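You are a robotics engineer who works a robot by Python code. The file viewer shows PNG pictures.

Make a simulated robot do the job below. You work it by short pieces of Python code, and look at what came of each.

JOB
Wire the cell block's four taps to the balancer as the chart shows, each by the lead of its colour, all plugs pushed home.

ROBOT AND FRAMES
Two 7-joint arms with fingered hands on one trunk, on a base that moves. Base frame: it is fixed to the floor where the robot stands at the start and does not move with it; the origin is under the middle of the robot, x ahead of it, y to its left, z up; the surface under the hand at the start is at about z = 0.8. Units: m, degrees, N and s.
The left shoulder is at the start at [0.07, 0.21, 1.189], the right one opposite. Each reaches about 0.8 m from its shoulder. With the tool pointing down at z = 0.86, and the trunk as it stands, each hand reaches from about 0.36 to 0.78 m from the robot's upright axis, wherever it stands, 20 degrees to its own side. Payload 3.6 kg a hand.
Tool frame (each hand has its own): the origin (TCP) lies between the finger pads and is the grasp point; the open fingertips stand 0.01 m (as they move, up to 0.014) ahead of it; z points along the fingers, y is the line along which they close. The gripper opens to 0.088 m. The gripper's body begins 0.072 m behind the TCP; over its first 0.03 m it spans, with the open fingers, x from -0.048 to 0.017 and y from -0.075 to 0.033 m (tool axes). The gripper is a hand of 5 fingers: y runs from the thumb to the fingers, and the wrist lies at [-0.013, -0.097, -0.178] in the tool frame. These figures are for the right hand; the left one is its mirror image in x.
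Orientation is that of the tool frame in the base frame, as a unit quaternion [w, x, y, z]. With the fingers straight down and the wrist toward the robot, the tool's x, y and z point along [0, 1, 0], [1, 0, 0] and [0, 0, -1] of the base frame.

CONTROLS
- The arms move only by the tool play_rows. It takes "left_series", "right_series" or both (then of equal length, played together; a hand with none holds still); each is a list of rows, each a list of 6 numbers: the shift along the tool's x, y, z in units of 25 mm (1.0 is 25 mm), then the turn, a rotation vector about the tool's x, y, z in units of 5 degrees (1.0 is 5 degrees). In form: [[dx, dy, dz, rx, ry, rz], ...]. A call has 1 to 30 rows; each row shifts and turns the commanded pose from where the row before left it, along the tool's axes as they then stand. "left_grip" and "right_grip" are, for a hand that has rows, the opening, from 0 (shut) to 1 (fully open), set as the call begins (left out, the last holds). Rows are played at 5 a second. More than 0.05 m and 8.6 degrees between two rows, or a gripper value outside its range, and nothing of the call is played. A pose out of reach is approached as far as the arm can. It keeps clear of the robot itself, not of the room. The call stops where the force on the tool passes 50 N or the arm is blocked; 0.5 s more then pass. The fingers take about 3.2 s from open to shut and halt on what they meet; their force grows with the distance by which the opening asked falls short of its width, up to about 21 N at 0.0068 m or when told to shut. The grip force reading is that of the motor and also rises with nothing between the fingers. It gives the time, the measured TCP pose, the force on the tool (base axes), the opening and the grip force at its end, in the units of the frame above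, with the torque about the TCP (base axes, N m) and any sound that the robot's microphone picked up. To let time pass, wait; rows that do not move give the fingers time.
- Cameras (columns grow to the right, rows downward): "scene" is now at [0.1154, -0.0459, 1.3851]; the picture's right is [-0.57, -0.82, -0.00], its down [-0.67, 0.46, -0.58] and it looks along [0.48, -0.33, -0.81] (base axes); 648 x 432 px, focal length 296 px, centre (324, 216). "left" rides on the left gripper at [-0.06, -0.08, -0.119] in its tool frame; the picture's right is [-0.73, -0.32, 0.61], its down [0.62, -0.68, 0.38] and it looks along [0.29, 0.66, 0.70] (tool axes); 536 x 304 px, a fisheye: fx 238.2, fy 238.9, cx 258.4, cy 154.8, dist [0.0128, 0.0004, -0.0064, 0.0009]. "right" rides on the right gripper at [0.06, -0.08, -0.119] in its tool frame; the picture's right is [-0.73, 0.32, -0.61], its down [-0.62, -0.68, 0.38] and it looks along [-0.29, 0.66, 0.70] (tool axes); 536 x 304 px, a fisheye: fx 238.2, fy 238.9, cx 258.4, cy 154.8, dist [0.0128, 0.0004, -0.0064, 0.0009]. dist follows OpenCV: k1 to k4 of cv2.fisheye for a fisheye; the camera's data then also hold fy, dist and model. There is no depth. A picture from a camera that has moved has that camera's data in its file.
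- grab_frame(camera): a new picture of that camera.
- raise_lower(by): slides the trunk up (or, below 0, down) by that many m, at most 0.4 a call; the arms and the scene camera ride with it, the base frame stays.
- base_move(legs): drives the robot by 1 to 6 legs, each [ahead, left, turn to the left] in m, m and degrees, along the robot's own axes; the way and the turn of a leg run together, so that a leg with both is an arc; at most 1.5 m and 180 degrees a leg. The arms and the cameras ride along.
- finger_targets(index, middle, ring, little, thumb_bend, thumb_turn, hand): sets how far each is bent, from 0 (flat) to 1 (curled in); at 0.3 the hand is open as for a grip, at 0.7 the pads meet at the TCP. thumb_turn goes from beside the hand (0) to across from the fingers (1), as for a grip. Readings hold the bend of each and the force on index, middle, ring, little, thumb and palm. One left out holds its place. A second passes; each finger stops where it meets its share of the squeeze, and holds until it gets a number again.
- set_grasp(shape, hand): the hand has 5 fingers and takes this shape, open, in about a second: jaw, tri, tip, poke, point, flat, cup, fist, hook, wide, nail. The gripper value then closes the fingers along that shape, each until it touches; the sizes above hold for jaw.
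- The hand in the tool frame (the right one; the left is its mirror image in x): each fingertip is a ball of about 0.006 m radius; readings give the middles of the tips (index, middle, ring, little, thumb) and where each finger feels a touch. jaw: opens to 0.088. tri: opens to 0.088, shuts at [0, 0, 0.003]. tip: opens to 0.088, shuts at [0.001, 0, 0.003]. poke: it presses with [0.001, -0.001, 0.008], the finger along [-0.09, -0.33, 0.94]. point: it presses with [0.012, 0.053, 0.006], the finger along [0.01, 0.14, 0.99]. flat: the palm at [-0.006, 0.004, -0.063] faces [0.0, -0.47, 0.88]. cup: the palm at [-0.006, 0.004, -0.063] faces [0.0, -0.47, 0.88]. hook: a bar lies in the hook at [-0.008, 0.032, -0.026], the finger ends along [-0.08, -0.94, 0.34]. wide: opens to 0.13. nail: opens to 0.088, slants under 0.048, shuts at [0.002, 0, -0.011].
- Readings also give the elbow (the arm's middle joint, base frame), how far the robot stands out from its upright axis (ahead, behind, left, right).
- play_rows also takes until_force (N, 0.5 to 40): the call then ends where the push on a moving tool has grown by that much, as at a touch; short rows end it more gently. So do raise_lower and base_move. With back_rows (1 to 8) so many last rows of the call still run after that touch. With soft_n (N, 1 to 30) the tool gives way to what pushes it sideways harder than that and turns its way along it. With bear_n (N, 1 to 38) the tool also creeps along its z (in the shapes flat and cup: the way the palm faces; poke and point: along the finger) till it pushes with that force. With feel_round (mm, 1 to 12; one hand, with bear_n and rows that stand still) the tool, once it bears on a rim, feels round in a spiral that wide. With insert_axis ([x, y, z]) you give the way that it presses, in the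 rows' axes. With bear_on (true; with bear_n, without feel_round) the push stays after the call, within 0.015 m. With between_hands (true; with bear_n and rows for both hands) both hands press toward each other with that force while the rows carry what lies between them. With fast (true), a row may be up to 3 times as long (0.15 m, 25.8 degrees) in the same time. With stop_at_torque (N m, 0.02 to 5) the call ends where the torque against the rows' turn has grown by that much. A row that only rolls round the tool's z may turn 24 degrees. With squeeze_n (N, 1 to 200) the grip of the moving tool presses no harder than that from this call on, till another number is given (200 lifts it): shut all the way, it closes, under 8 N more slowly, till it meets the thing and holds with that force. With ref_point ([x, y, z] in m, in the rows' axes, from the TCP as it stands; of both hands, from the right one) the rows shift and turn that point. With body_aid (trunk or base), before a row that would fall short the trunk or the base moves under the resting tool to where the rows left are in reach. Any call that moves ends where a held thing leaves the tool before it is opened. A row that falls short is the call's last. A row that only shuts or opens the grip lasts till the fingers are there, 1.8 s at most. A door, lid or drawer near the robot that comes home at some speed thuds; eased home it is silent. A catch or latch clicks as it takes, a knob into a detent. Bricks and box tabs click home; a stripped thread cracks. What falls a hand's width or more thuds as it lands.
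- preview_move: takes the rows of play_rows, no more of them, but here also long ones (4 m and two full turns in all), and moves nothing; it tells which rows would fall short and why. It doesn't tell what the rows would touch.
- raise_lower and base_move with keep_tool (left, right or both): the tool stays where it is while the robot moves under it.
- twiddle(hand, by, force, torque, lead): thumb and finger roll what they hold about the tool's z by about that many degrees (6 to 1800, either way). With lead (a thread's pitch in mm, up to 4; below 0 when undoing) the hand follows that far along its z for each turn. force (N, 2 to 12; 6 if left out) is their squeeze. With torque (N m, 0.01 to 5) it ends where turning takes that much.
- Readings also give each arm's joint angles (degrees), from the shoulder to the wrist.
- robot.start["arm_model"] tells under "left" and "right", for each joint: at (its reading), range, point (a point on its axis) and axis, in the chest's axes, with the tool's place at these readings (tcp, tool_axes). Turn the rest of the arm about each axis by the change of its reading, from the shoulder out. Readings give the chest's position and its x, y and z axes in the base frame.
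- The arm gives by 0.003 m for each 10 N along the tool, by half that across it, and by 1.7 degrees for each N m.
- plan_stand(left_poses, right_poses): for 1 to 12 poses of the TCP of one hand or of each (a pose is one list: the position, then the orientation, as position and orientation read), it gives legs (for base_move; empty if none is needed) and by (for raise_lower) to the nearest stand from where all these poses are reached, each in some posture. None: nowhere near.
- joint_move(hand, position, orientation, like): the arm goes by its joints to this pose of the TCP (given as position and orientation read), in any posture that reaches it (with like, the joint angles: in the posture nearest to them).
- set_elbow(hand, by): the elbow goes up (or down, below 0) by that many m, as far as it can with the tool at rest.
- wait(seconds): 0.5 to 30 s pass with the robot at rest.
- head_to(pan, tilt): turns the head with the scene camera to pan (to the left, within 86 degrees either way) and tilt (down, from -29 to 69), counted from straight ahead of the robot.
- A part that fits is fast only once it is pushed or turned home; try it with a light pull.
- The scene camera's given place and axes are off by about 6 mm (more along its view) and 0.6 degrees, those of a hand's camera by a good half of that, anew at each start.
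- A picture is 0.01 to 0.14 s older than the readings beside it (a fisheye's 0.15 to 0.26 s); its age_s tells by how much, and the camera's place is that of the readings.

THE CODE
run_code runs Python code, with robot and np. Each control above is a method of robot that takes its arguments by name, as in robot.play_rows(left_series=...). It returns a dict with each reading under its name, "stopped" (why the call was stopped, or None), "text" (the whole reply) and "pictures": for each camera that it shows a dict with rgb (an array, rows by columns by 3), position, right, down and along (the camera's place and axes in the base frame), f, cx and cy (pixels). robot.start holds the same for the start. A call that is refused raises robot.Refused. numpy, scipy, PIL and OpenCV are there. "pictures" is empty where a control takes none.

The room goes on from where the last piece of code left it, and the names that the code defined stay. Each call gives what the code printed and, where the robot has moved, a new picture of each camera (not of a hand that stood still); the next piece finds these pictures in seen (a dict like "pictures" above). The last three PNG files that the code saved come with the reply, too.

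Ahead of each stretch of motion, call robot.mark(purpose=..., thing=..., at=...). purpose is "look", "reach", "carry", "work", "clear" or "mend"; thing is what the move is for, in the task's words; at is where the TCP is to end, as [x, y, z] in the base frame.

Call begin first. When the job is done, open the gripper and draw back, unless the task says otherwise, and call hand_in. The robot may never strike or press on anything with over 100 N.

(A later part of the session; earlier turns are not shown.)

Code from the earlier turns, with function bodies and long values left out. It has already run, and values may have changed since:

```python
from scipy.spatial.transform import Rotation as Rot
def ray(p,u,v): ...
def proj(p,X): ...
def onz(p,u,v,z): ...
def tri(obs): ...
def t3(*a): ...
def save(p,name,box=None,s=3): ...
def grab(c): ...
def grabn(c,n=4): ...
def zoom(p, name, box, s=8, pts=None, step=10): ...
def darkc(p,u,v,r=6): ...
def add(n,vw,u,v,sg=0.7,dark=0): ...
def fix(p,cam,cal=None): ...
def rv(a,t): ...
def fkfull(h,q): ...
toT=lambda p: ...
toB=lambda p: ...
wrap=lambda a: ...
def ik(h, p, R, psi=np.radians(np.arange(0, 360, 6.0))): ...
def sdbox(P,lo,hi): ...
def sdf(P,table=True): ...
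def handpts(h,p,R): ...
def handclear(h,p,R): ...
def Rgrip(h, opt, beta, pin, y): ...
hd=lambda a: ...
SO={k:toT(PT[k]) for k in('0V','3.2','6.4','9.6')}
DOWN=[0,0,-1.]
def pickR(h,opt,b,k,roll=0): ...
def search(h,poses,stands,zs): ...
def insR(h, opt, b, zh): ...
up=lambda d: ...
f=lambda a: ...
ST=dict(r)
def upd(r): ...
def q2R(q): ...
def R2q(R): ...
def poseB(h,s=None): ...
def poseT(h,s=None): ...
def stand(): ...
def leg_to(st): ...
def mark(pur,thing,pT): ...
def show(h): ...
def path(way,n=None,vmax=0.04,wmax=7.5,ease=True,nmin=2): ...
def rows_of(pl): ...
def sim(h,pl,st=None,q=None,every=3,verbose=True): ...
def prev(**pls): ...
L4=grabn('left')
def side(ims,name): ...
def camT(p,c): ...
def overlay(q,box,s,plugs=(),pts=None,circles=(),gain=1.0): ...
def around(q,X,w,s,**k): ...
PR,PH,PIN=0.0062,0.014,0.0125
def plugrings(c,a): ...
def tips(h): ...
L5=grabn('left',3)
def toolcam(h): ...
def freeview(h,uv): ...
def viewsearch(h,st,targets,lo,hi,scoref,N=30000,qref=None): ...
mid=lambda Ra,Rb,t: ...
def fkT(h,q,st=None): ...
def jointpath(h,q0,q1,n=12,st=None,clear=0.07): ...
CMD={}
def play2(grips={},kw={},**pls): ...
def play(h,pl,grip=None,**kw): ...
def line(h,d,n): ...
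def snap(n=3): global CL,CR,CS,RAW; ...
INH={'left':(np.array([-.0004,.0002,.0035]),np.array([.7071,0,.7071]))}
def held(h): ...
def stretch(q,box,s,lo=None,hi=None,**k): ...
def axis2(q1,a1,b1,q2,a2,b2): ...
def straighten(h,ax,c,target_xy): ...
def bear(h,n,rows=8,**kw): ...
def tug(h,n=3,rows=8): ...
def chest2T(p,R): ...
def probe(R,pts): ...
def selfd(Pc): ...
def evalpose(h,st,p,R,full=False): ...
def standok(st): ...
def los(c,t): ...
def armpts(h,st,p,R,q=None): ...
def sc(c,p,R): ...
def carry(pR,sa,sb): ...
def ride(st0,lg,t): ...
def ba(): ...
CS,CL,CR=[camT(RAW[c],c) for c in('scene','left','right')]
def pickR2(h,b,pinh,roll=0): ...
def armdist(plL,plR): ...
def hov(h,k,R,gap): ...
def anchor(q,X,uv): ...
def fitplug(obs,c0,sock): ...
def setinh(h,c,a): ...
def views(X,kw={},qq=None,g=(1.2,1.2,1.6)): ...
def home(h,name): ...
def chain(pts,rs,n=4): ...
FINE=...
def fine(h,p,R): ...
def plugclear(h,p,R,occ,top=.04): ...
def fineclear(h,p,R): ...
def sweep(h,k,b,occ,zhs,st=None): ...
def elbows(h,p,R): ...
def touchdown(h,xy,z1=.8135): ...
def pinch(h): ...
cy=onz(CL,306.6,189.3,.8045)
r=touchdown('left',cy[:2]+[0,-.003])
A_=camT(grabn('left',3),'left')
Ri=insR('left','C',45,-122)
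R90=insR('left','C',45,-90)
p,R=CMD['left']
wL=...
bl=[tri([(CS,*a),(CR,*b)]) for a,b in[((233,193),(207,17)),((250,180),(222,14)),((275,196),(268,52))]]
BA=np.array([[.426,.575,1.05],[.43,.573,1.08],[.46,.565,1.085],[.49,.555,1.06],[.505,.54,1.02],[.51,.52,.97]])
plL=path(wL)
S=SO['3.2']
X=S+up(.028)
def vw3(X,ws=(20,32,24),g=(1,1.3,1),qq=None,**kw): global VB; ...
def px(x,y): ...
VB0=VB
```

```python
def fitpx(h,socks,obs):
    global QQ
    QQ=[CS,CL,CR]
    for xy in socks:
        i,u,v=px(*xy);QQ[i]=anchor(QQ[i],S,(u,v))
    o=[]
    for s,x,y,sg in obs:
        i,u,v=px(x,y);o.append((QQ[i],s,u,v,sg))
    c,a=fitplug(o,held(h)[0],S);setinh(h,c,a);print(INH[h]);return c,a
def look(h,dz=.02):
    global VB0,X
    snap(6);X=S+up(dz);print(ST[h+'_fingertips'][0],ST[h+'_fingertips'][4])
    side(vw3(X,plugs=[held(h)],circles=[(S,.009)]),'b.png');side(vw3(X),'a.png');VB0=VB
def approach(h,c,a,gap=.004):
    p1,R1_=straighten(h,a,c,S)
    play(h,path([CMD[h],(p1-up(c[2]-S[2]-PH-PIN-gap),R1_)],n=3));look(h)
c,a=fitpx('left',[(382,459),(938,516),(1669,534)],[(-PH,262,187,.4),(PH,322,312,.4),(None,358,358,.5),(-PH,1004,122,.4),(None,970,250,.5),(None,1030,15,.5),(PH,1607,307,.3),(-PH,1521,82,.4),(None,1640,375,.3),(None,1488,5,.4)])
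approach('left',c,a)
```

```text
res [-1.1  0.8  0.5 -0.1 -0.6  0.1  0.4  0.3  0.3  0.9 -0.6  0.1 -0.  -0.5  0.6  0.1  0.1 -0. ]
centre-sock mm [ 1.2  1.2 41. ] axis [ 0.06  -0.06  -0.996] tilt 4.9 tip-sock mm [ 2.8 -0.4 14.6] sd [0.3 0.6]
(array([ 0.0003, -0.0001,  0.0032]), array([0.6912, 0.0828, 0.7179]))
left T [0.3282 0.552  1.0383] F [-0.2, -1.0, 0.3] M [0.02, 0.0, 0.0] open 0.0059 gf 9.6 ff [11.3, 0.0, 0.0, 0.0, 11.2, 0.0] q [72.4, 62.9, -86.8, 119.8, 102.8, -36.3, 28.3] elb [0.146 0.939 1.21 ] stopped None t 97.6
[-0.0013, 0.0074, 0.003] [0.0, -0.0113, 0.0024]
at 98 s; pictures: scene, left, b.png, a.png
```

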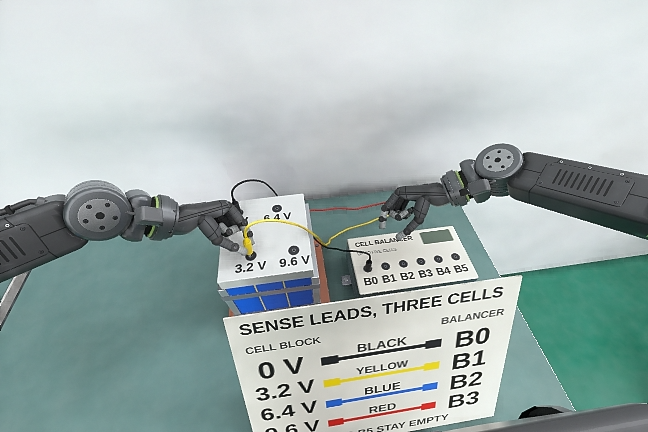

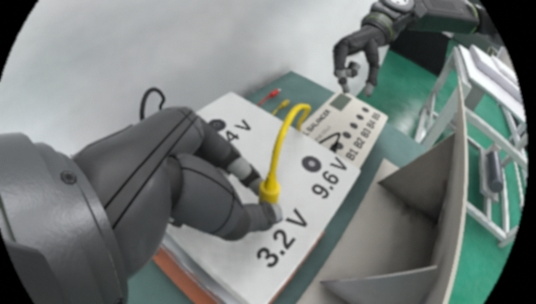

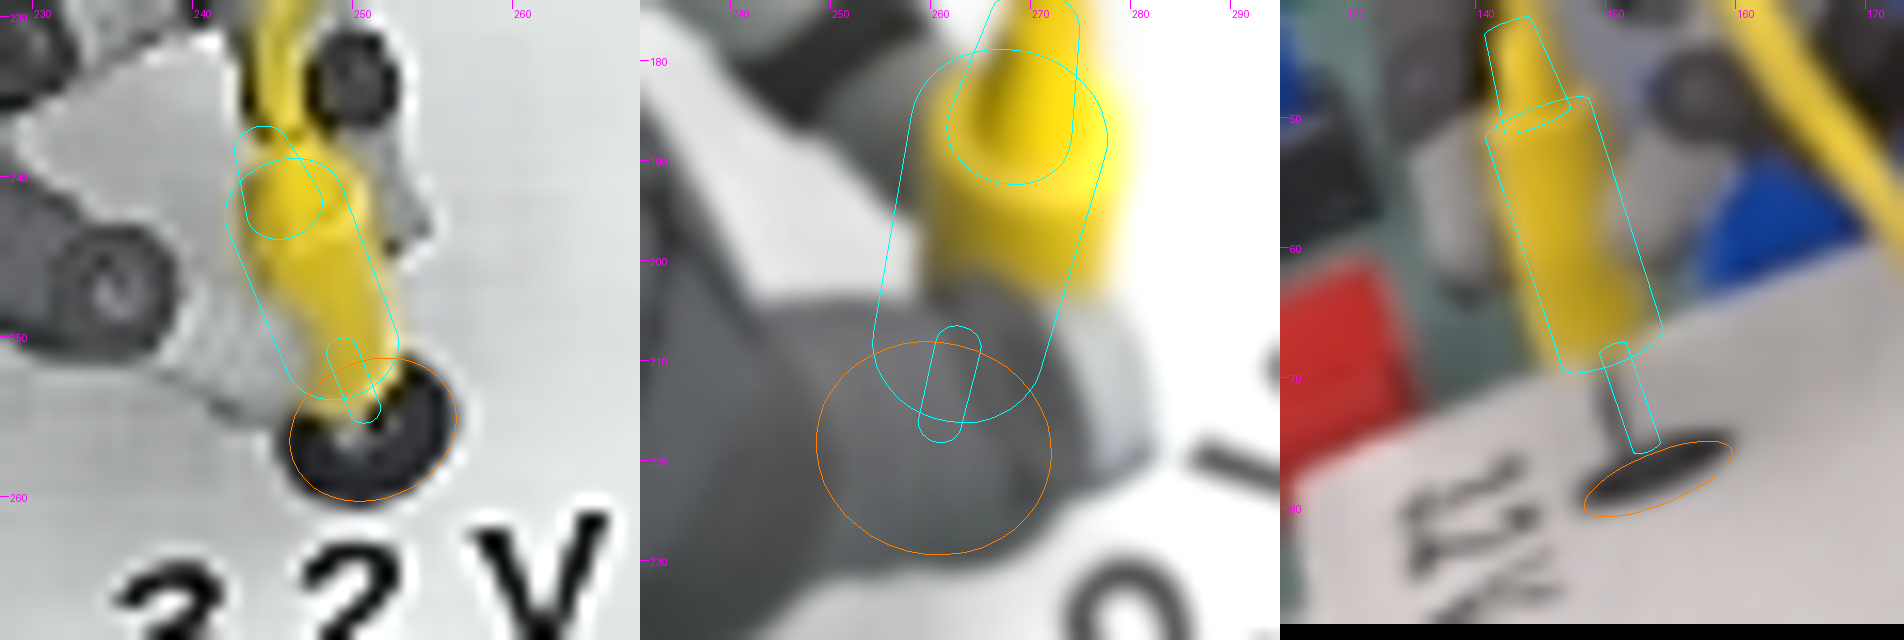

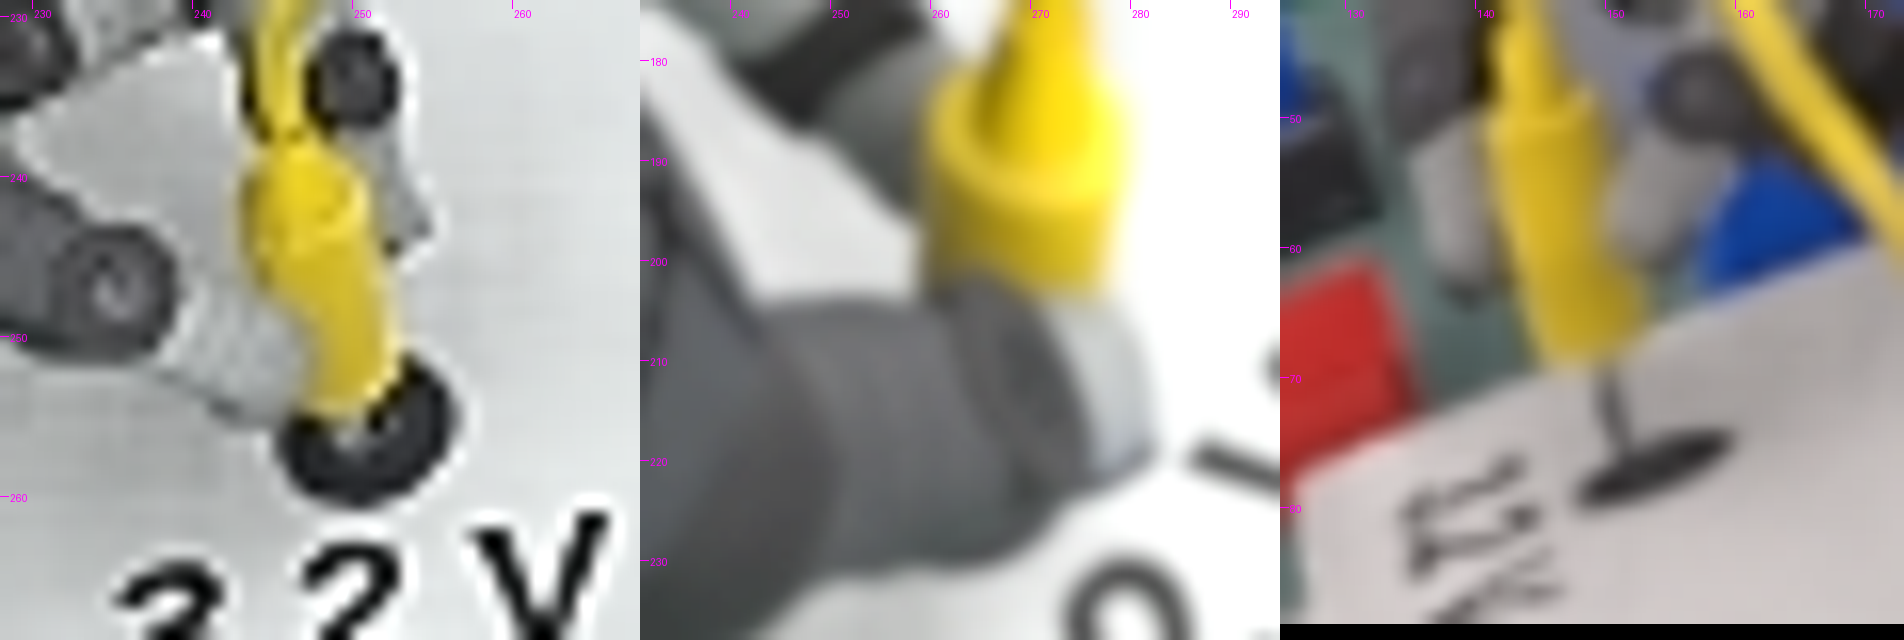

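```python
c,a=fitpx('left',[(366,430),(952,466),(1655,470)],[(-PH,304,202,.3),(PH,349,362,.3),(-PH,1029,135,.8),(None,1013,270,.8),(None,1045,10,.8),(PH,1596,347,.3),(-PH,1538,112,.3),(None,1620,440,.2),(None,1516,20,.4)])
t=c+a*(PH+PIN)-S
play('left',line('left',[-t[0],-t[1],-max(0,t[2]-.0025)],2));look('left')
```

```text
res [-1.9  0.4 -0.1 -0.1  1.1  0.2  1.   1.   0.6 -0.3  1.4 -0.1 -0.   1.1 -0.  -0.1 -0. ]
centre-sock mm [-0.4 -1.6 30.4] axis [-0.087  0.005 -0.996] tilt 5.0 tip-sock mm [-2.7 -1.5  4. ] sd [0.3 0.7]
(array([-0.0008,  0.0003,  0.0043]), array([0.663 , 0.0067, 0.7486]))
left T [0.3293 0.5548 1.0365] F [-0.3, 0.1, 0.6] M [0.01, -0.01, 0.03] open 0.0081 gf 9.1 ff [10.7, 0.0, 0.1, 0.0, 10.6, 0.0] q [72.1, 62.8, -86.6, 119.0, 103.5, -36.4, 27.2] elb [0.146 0.939 1.21 ] stopped None t 99.0
[-0.0059, 0.0072, 0.0025] [0.0, -0.0113, 0.0024]
at 100 s; pictures: scene, b.png, a.png
```

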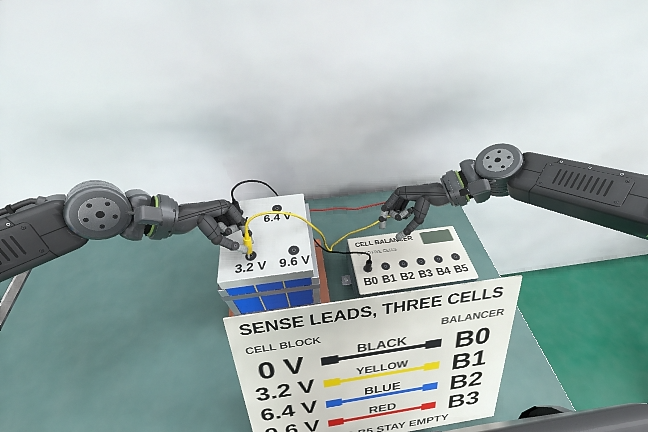

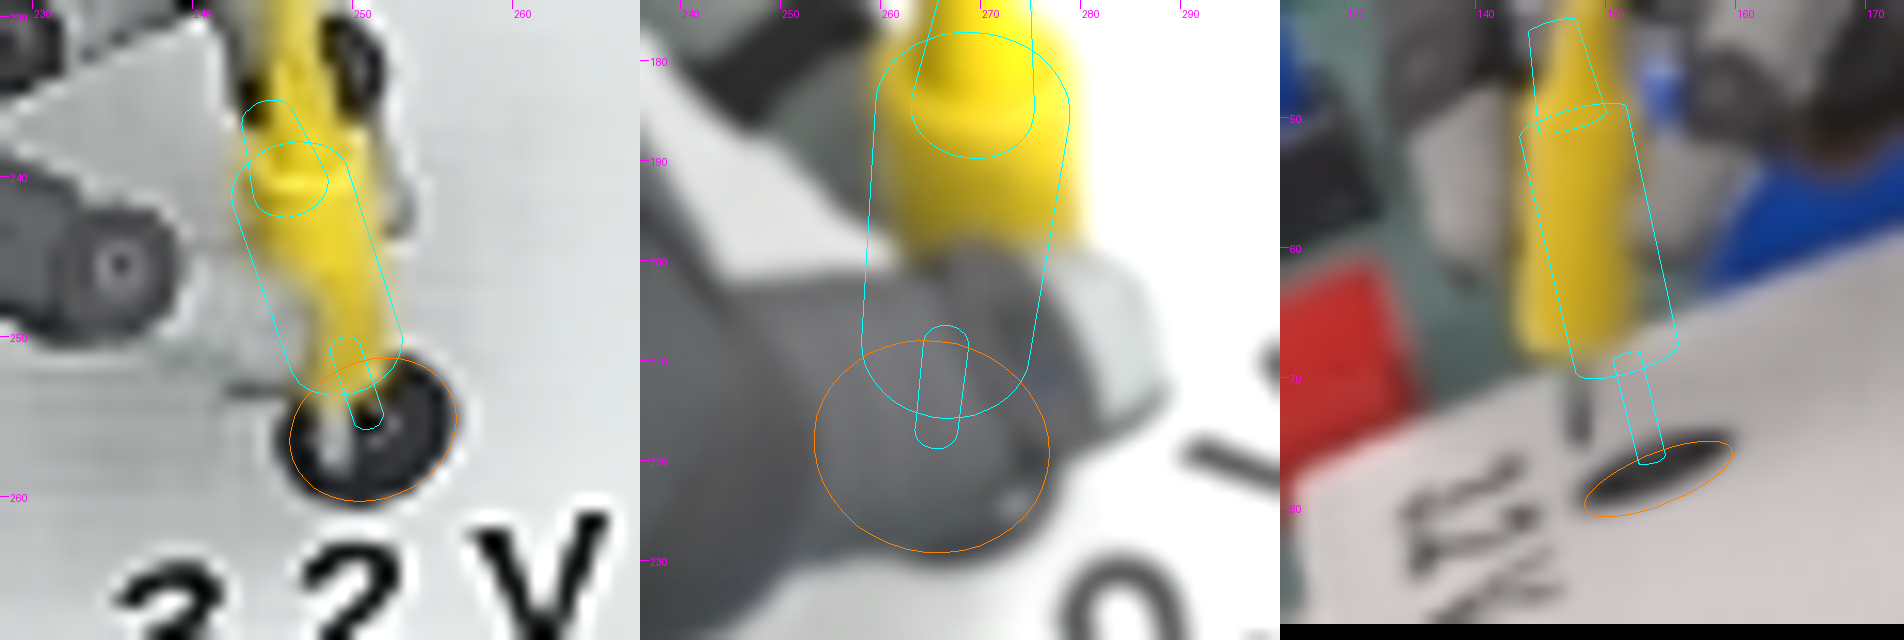

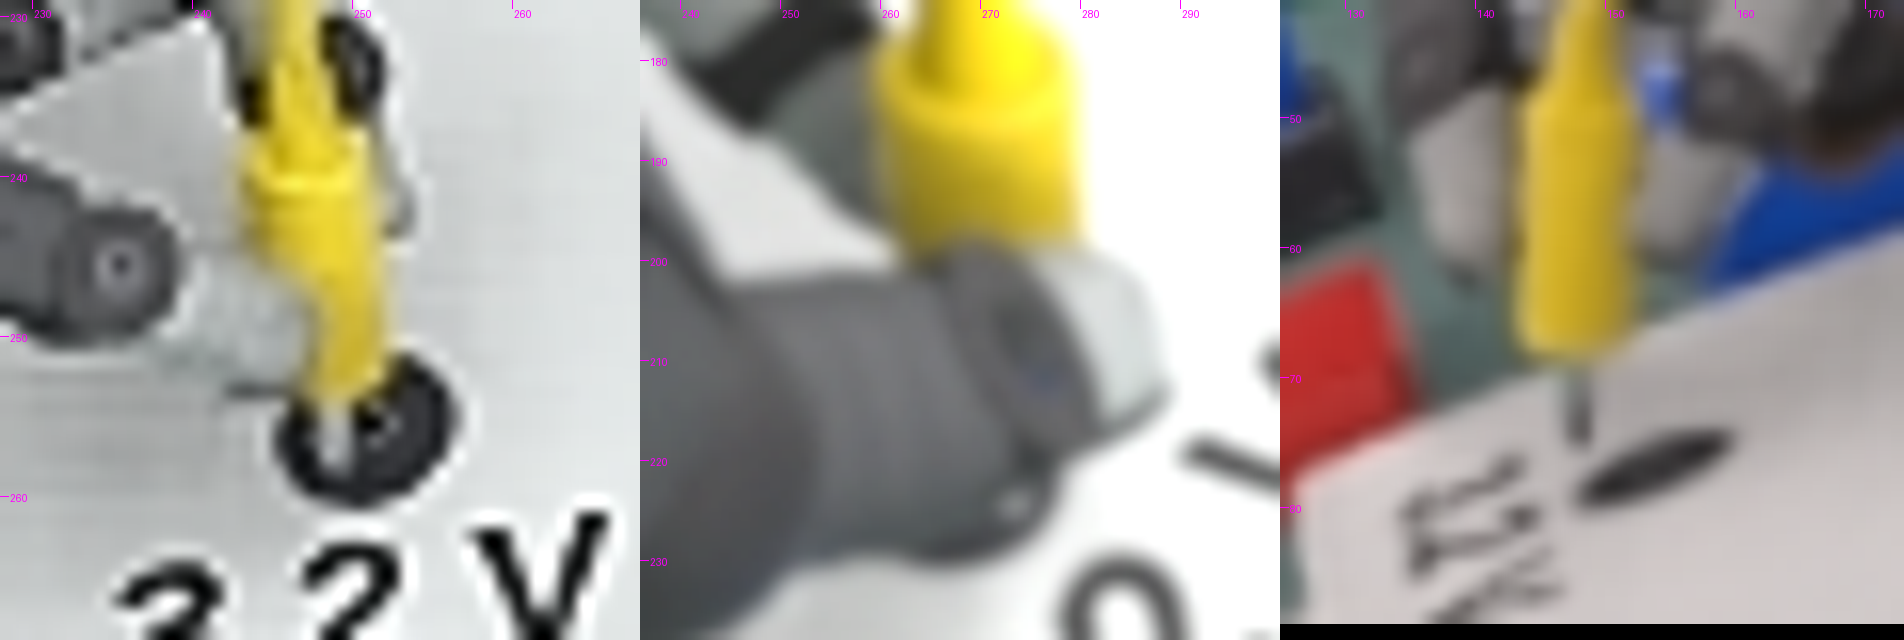

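```python
ims=[]
for i in range(3):
    r=upd(robot.grab_frame(camera='left'));print(r.get('time_s'),r.get('left_grip_force'),r.get('left_finger forces'),r.get('left_fingertips'),r.get('left_touch'),r.get('left_bend'))
    ims.append(zoom(r['pictures']['left'],None,(225,150,300,240),7))
side(ims,'c.png');look('left')
```

```text
None None None None None None
None None None None None None
None None None None None None
[-0.0059, 0.0072, 0.0025] [0.0, -0.0113, 0.0024]
at 100 s; pictures: c.png, b.png, a.png
```

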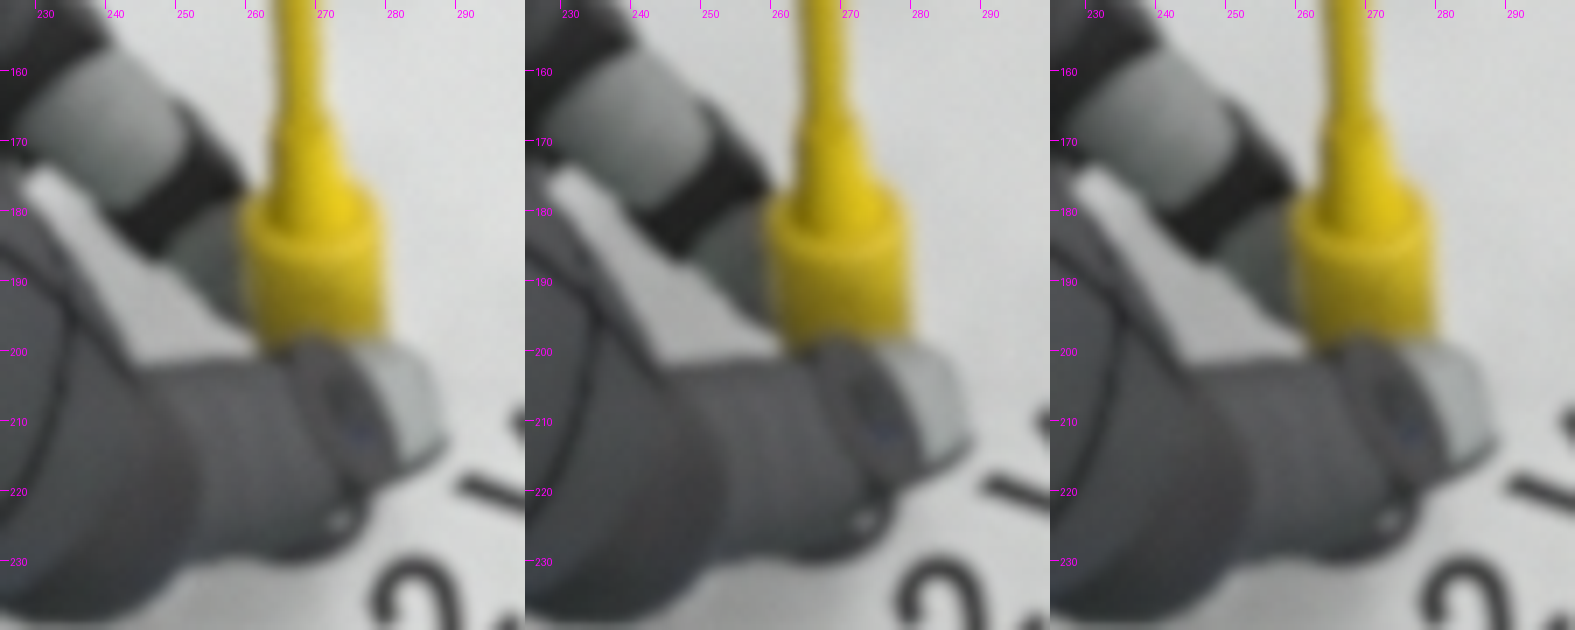

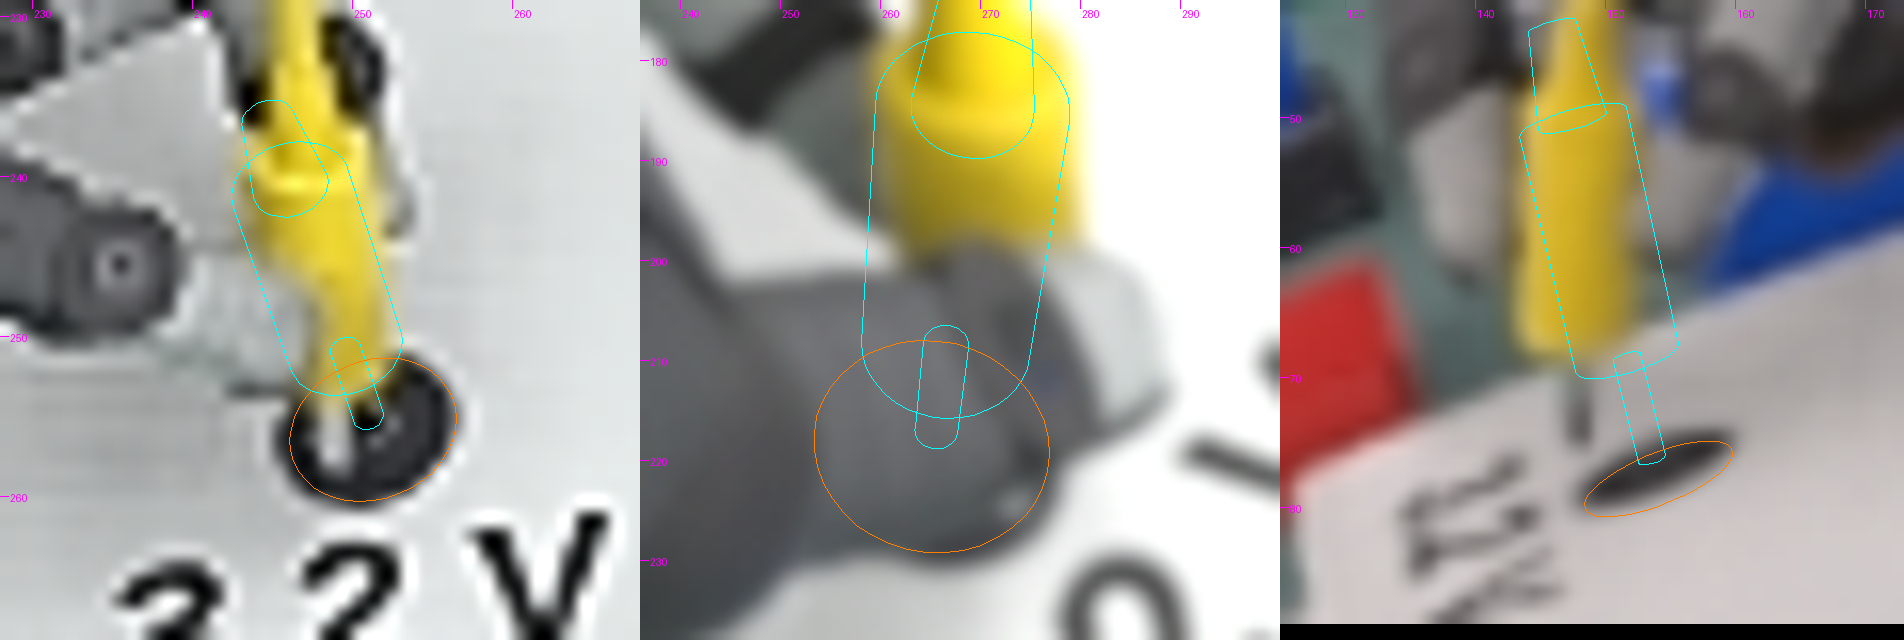

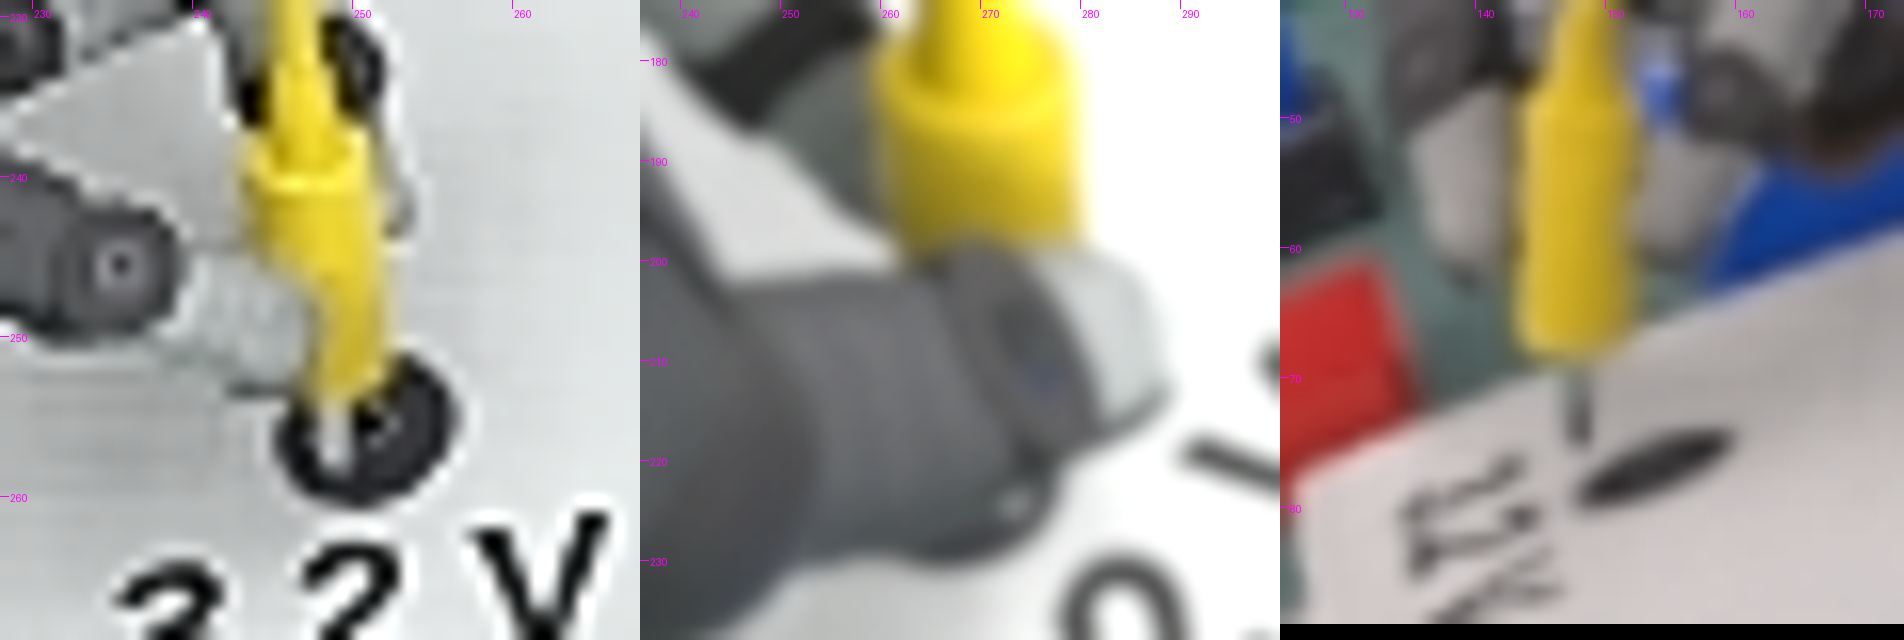

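```python
ims=[zoom(RAW['left'],None,(225,150,300,240),7)]
for i in range(1):
    r=upd(robot.wait(seconds=.5));print(r.get('time_s'),r.get('left_grip_force'),r.get('left_finger forces'),r.get('left_fingertips'),r.get('left_touch'),r.get('left_bend'),r['left_position'],r['left_opening'])
    ims.append(zoom(grab('left'),None,(225,150,300,240),7))
side(ims,'c.png')
```

```text
100.0 13.1 [10.7, 0.0, 0.1, 0.0, 10.7, 0.0] [[-0.0002, 0.0089, 0.002], [0.0075, -0.0018, -0.049], [0.0222, -0.0026, -0.0541], [0.0311, -0.004, -0.0593], [-0.0036, -0.011, 0.0024]] [[-0.0021, 0.0061, 0.0031], None, None, None, [-0.0037, -0.0076, 0.0031]] [0.67, 1.0, 1.0, 1.0, 0.66, 0.99] [0.569, -0.2938, 1.0365] 0.0076
at 100 s; pictures: scene, c.png
```

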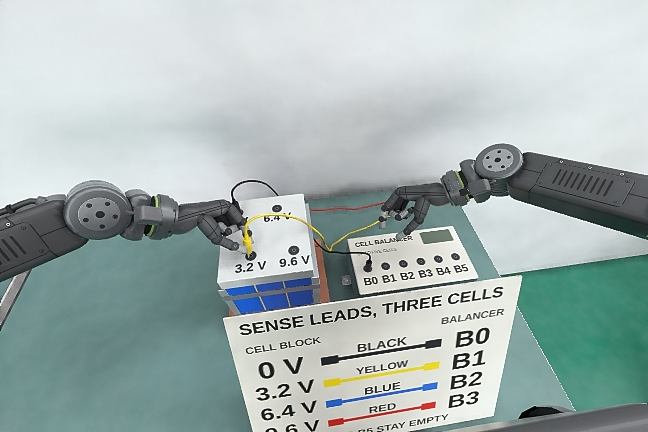

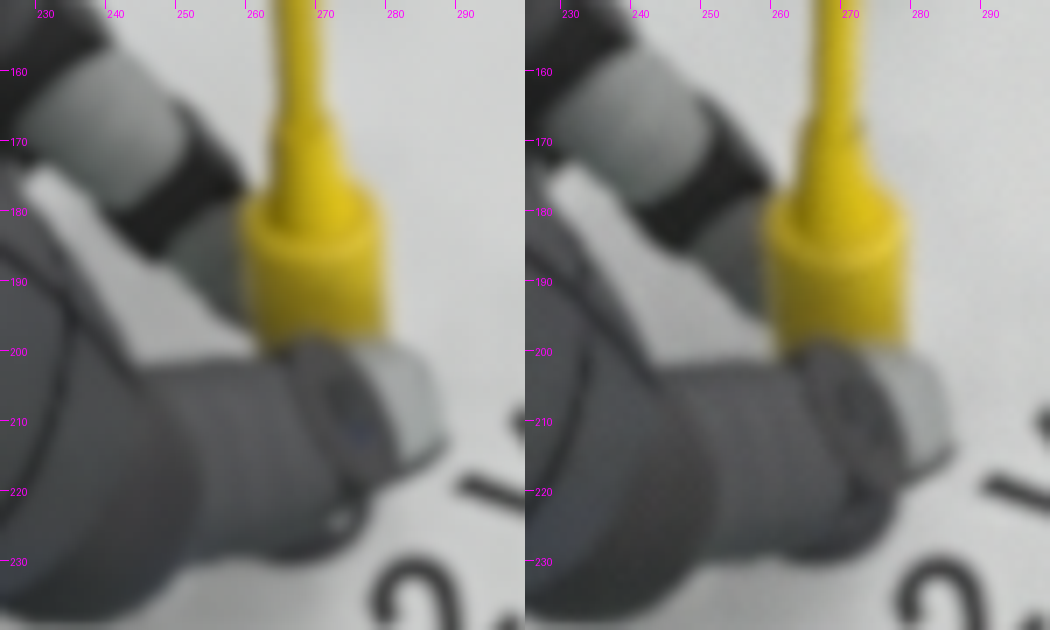

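```python
ims=[]
for i in range(5):
    r=upd(robot.wait(seconds=.5));print(r.get('time_s'),r.get('left_grip_force'),r.get('left_finger forces'),r['left_fingertips'][0],r['left_fingertips'][4],r.get('left_touch'),r.get('left_bend'),r['left_opening'])
    ims.append(zoom(grab('left'),None,(240,150,300,240),6))
    if abs(r['left_fingertips'][4][0])>.006:break
side(ims,'c.png')
```

```text
100.5 15.3 [13.5, 0.0, 0.0, 0.0, 13.3, 0.0] [-0.0009, 0.008, 0.0034] [0.0, -0.0106, 0.0014] [[-0.0009, 0.0048, 0.0033], None, None, None, [-0.0017, -0.0069, 0.0036]] [0.68, 1.0, 1.0, 1.0, 0.66, 1.0] 0.0077
101.4 18.9 [15.6, 0.1, 0.0, 0.0, 15.3, 0.1] [-0.0007, 0.0092, 0.0035] [-0.002, -0.01, 0.002] [[-0.0022, 0.0063, 0.0033], None, None, None, [-0.0023, -0.0075, 0.0031]] [0.67, 1.0, 1.0, 1.0, 0.66, 1.0] 0.0071
101.9 20.8 [17.8, 0.0, 0.0, 0.1, 17.4, 0.1] [-0.0013, 0.0072, 0.003] [-0.0012, -0.01, 0.001] [[-0.0014, 0.0065, 0.0037], None, None, None, [-0.0026, -0.007, 0.0032]] [0.67, 1.0, 1.0, 1.0, 0.66, 1.0] 0.0066
102.4 20.8 [18.9, 0.1, 0.0, 0.0, 18.7, 0.1] [-0.0013, 0.0072, 0.003] [-0.0012, -0.01, 0.001] [[-0.0004, 0.0062, 0.0028], None, None, None, [-0.002, -0.0066, 0.0024]] [0.67, 1.0, 1.0, 1.0, 0.66, 1.0] 0.0066
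103.0 21.0 [19.0, 0.0, 0.0, 0.1, 18.7, 0.0] [-0.0013, 0.0072, 0.003] [-0.0012, -0.01, 0.001] [[-0.0017, 0.0061, 0.0033], None, None, None, [-0.002, -0.0069, 0.003]] [0.67, 1.0, 1.0, 1.0, 0.66, 1.0] 0.0066
at 103 s; pictures: scene, c.png
```

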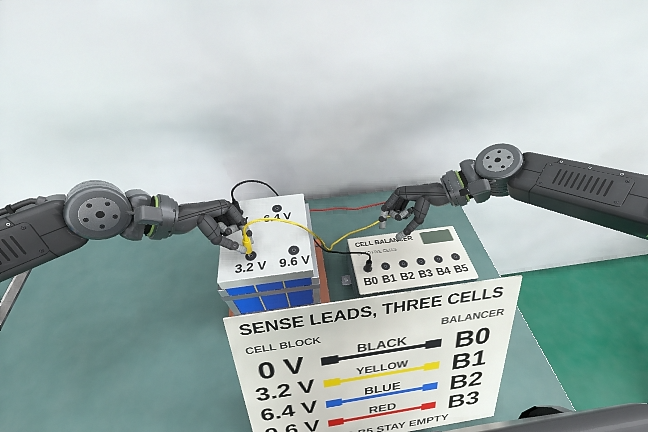

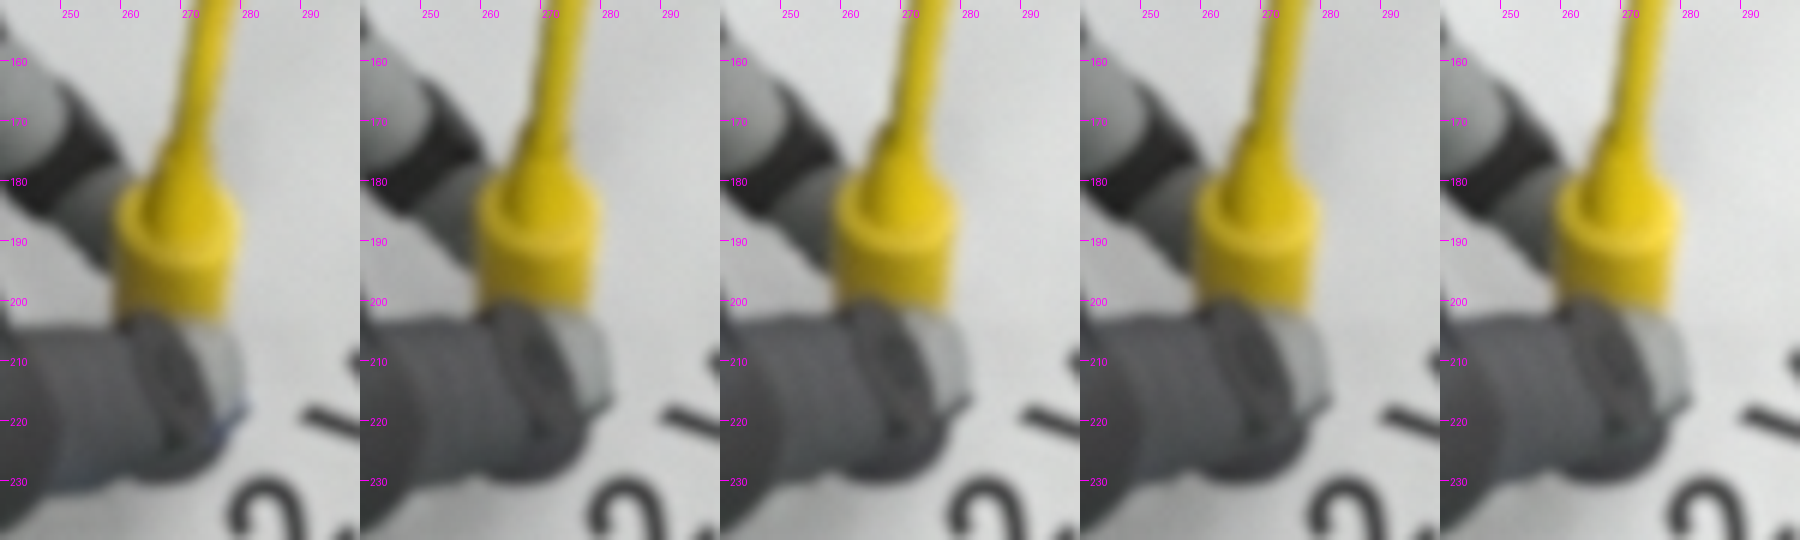

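```python
look('left')
```

```text
[-0.0013, 0.0072, 0.003] [-0.0012, -0.01, 0.001]
at 103 s; pictures: b.png, a.png
```

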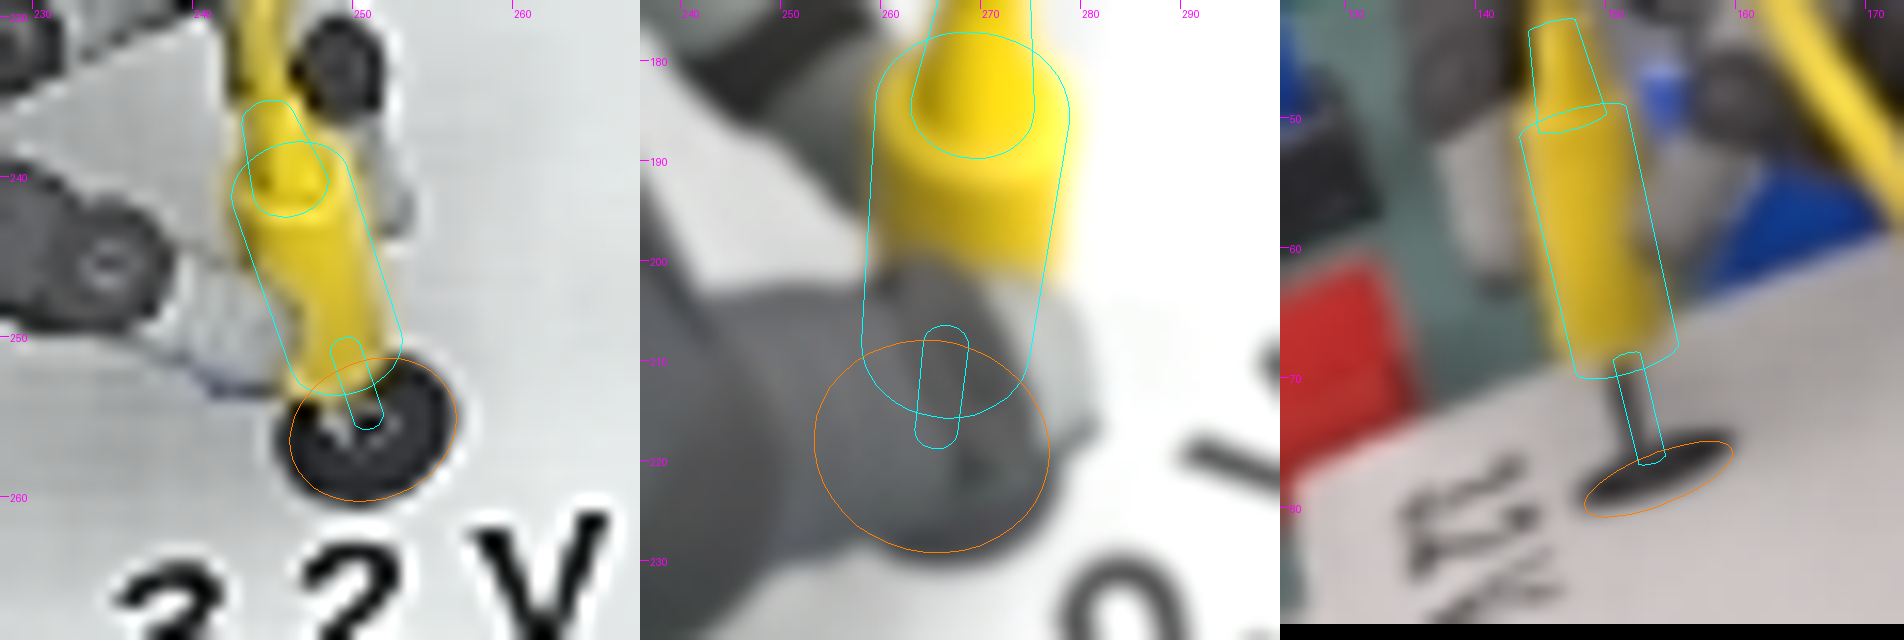

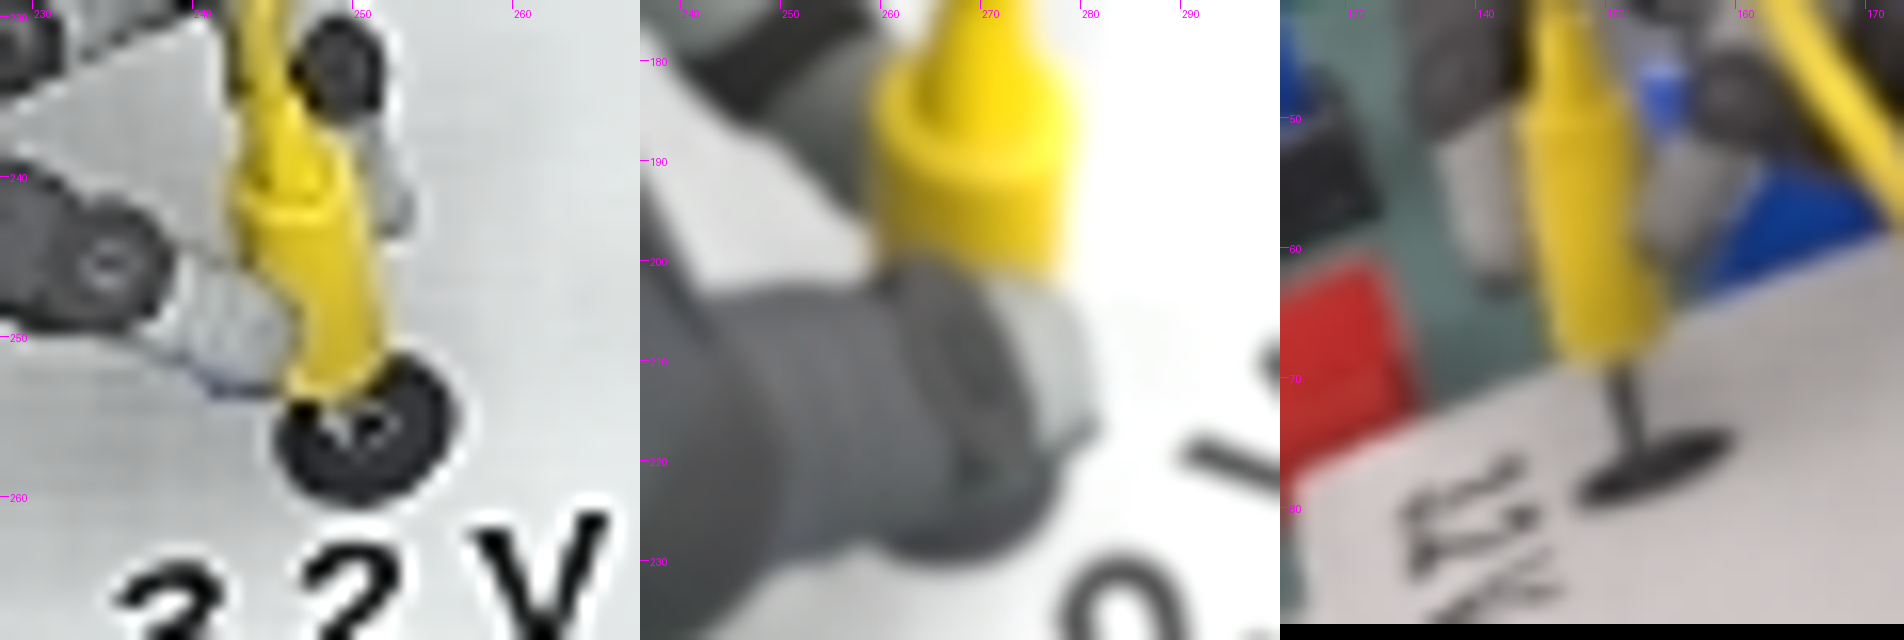

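```python
c,a=fitpx('left',[(366,429),(942,464),(1656,470)],[(-PH,291,180,.3),(PH,334,355,.3),(None,264,50,.5),(-PH,976,110,.8),(None,966,240,.8),(None,985,10,.8),(PH,1614,345,.3),(-PH,1571,112,.3),(None,1633,440,.2),(None,1557,20,.4)])
def enter(h,c,a,frac=1.0,rows=8):
    p,R=CMD[h];tip=c+a*(PH+PIN);w=np.cross(a,DOWN);Rc=Rot.from_rotvec(w*frac).as_matrix()
    p1=np.r_[S[:2],max(tip[2],S[2]+.004)]+Rc@(p-tip);R1_=Rc@R
    pl=[(p,R),(p1,R1_)]+[(p1,R1_)]*rows
    r=play(h,pl,bear_n=3,insert_axis=[float(x) for x in R1_.T@np.array(DOWN)]);print('pred centre',((held(h)[0]-S)*1e3).round(1));look(h)
mark('work','yellow plug into 3.2 V',CMD['left'][0]-up(.015))
enter('left',c,a,0.5)
```

```text
res [-0.6  0.1 -0.4  0.1 -1.   1.  -0.4  0.8  0.9  0.6 -0.2  1.4  0.2 -0.2  0.8 -0.   0.   0. ]
centre-sock mm [ 2.2 -0.1 29.3] axis [-0.137  0.047 -0.989] tilt 8.3 tip-sock mm [-1.4  1.1  3.1] sd [0.3 0.6]
(array([-0.0011,  0.0002,  0.0041]), array([ 0.668 , -0.0589,  0.7419]))
left T [0.3302 0.5534 1.0317] F [0.7, -0.3, 1.8] M [0.01, 0.0, 0.02] open 0.0065 gf 21.0 ff [19.5, 0.0, 0.0, 0.0, 19.0, 0.1] q [70.3, 63.8, -86.7, 120.4, 100.7, -32.4, 25.6] elb [0.138 0.943 1.202] stopped None t 105.0
pred centre [ 2.4  0.2 24.3]
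[-0.0012, 0.0092, 0.0029] [-0.0012, -0.01, 0.001]
at 105 s; pictures: scene, left, b.png, a.png
```

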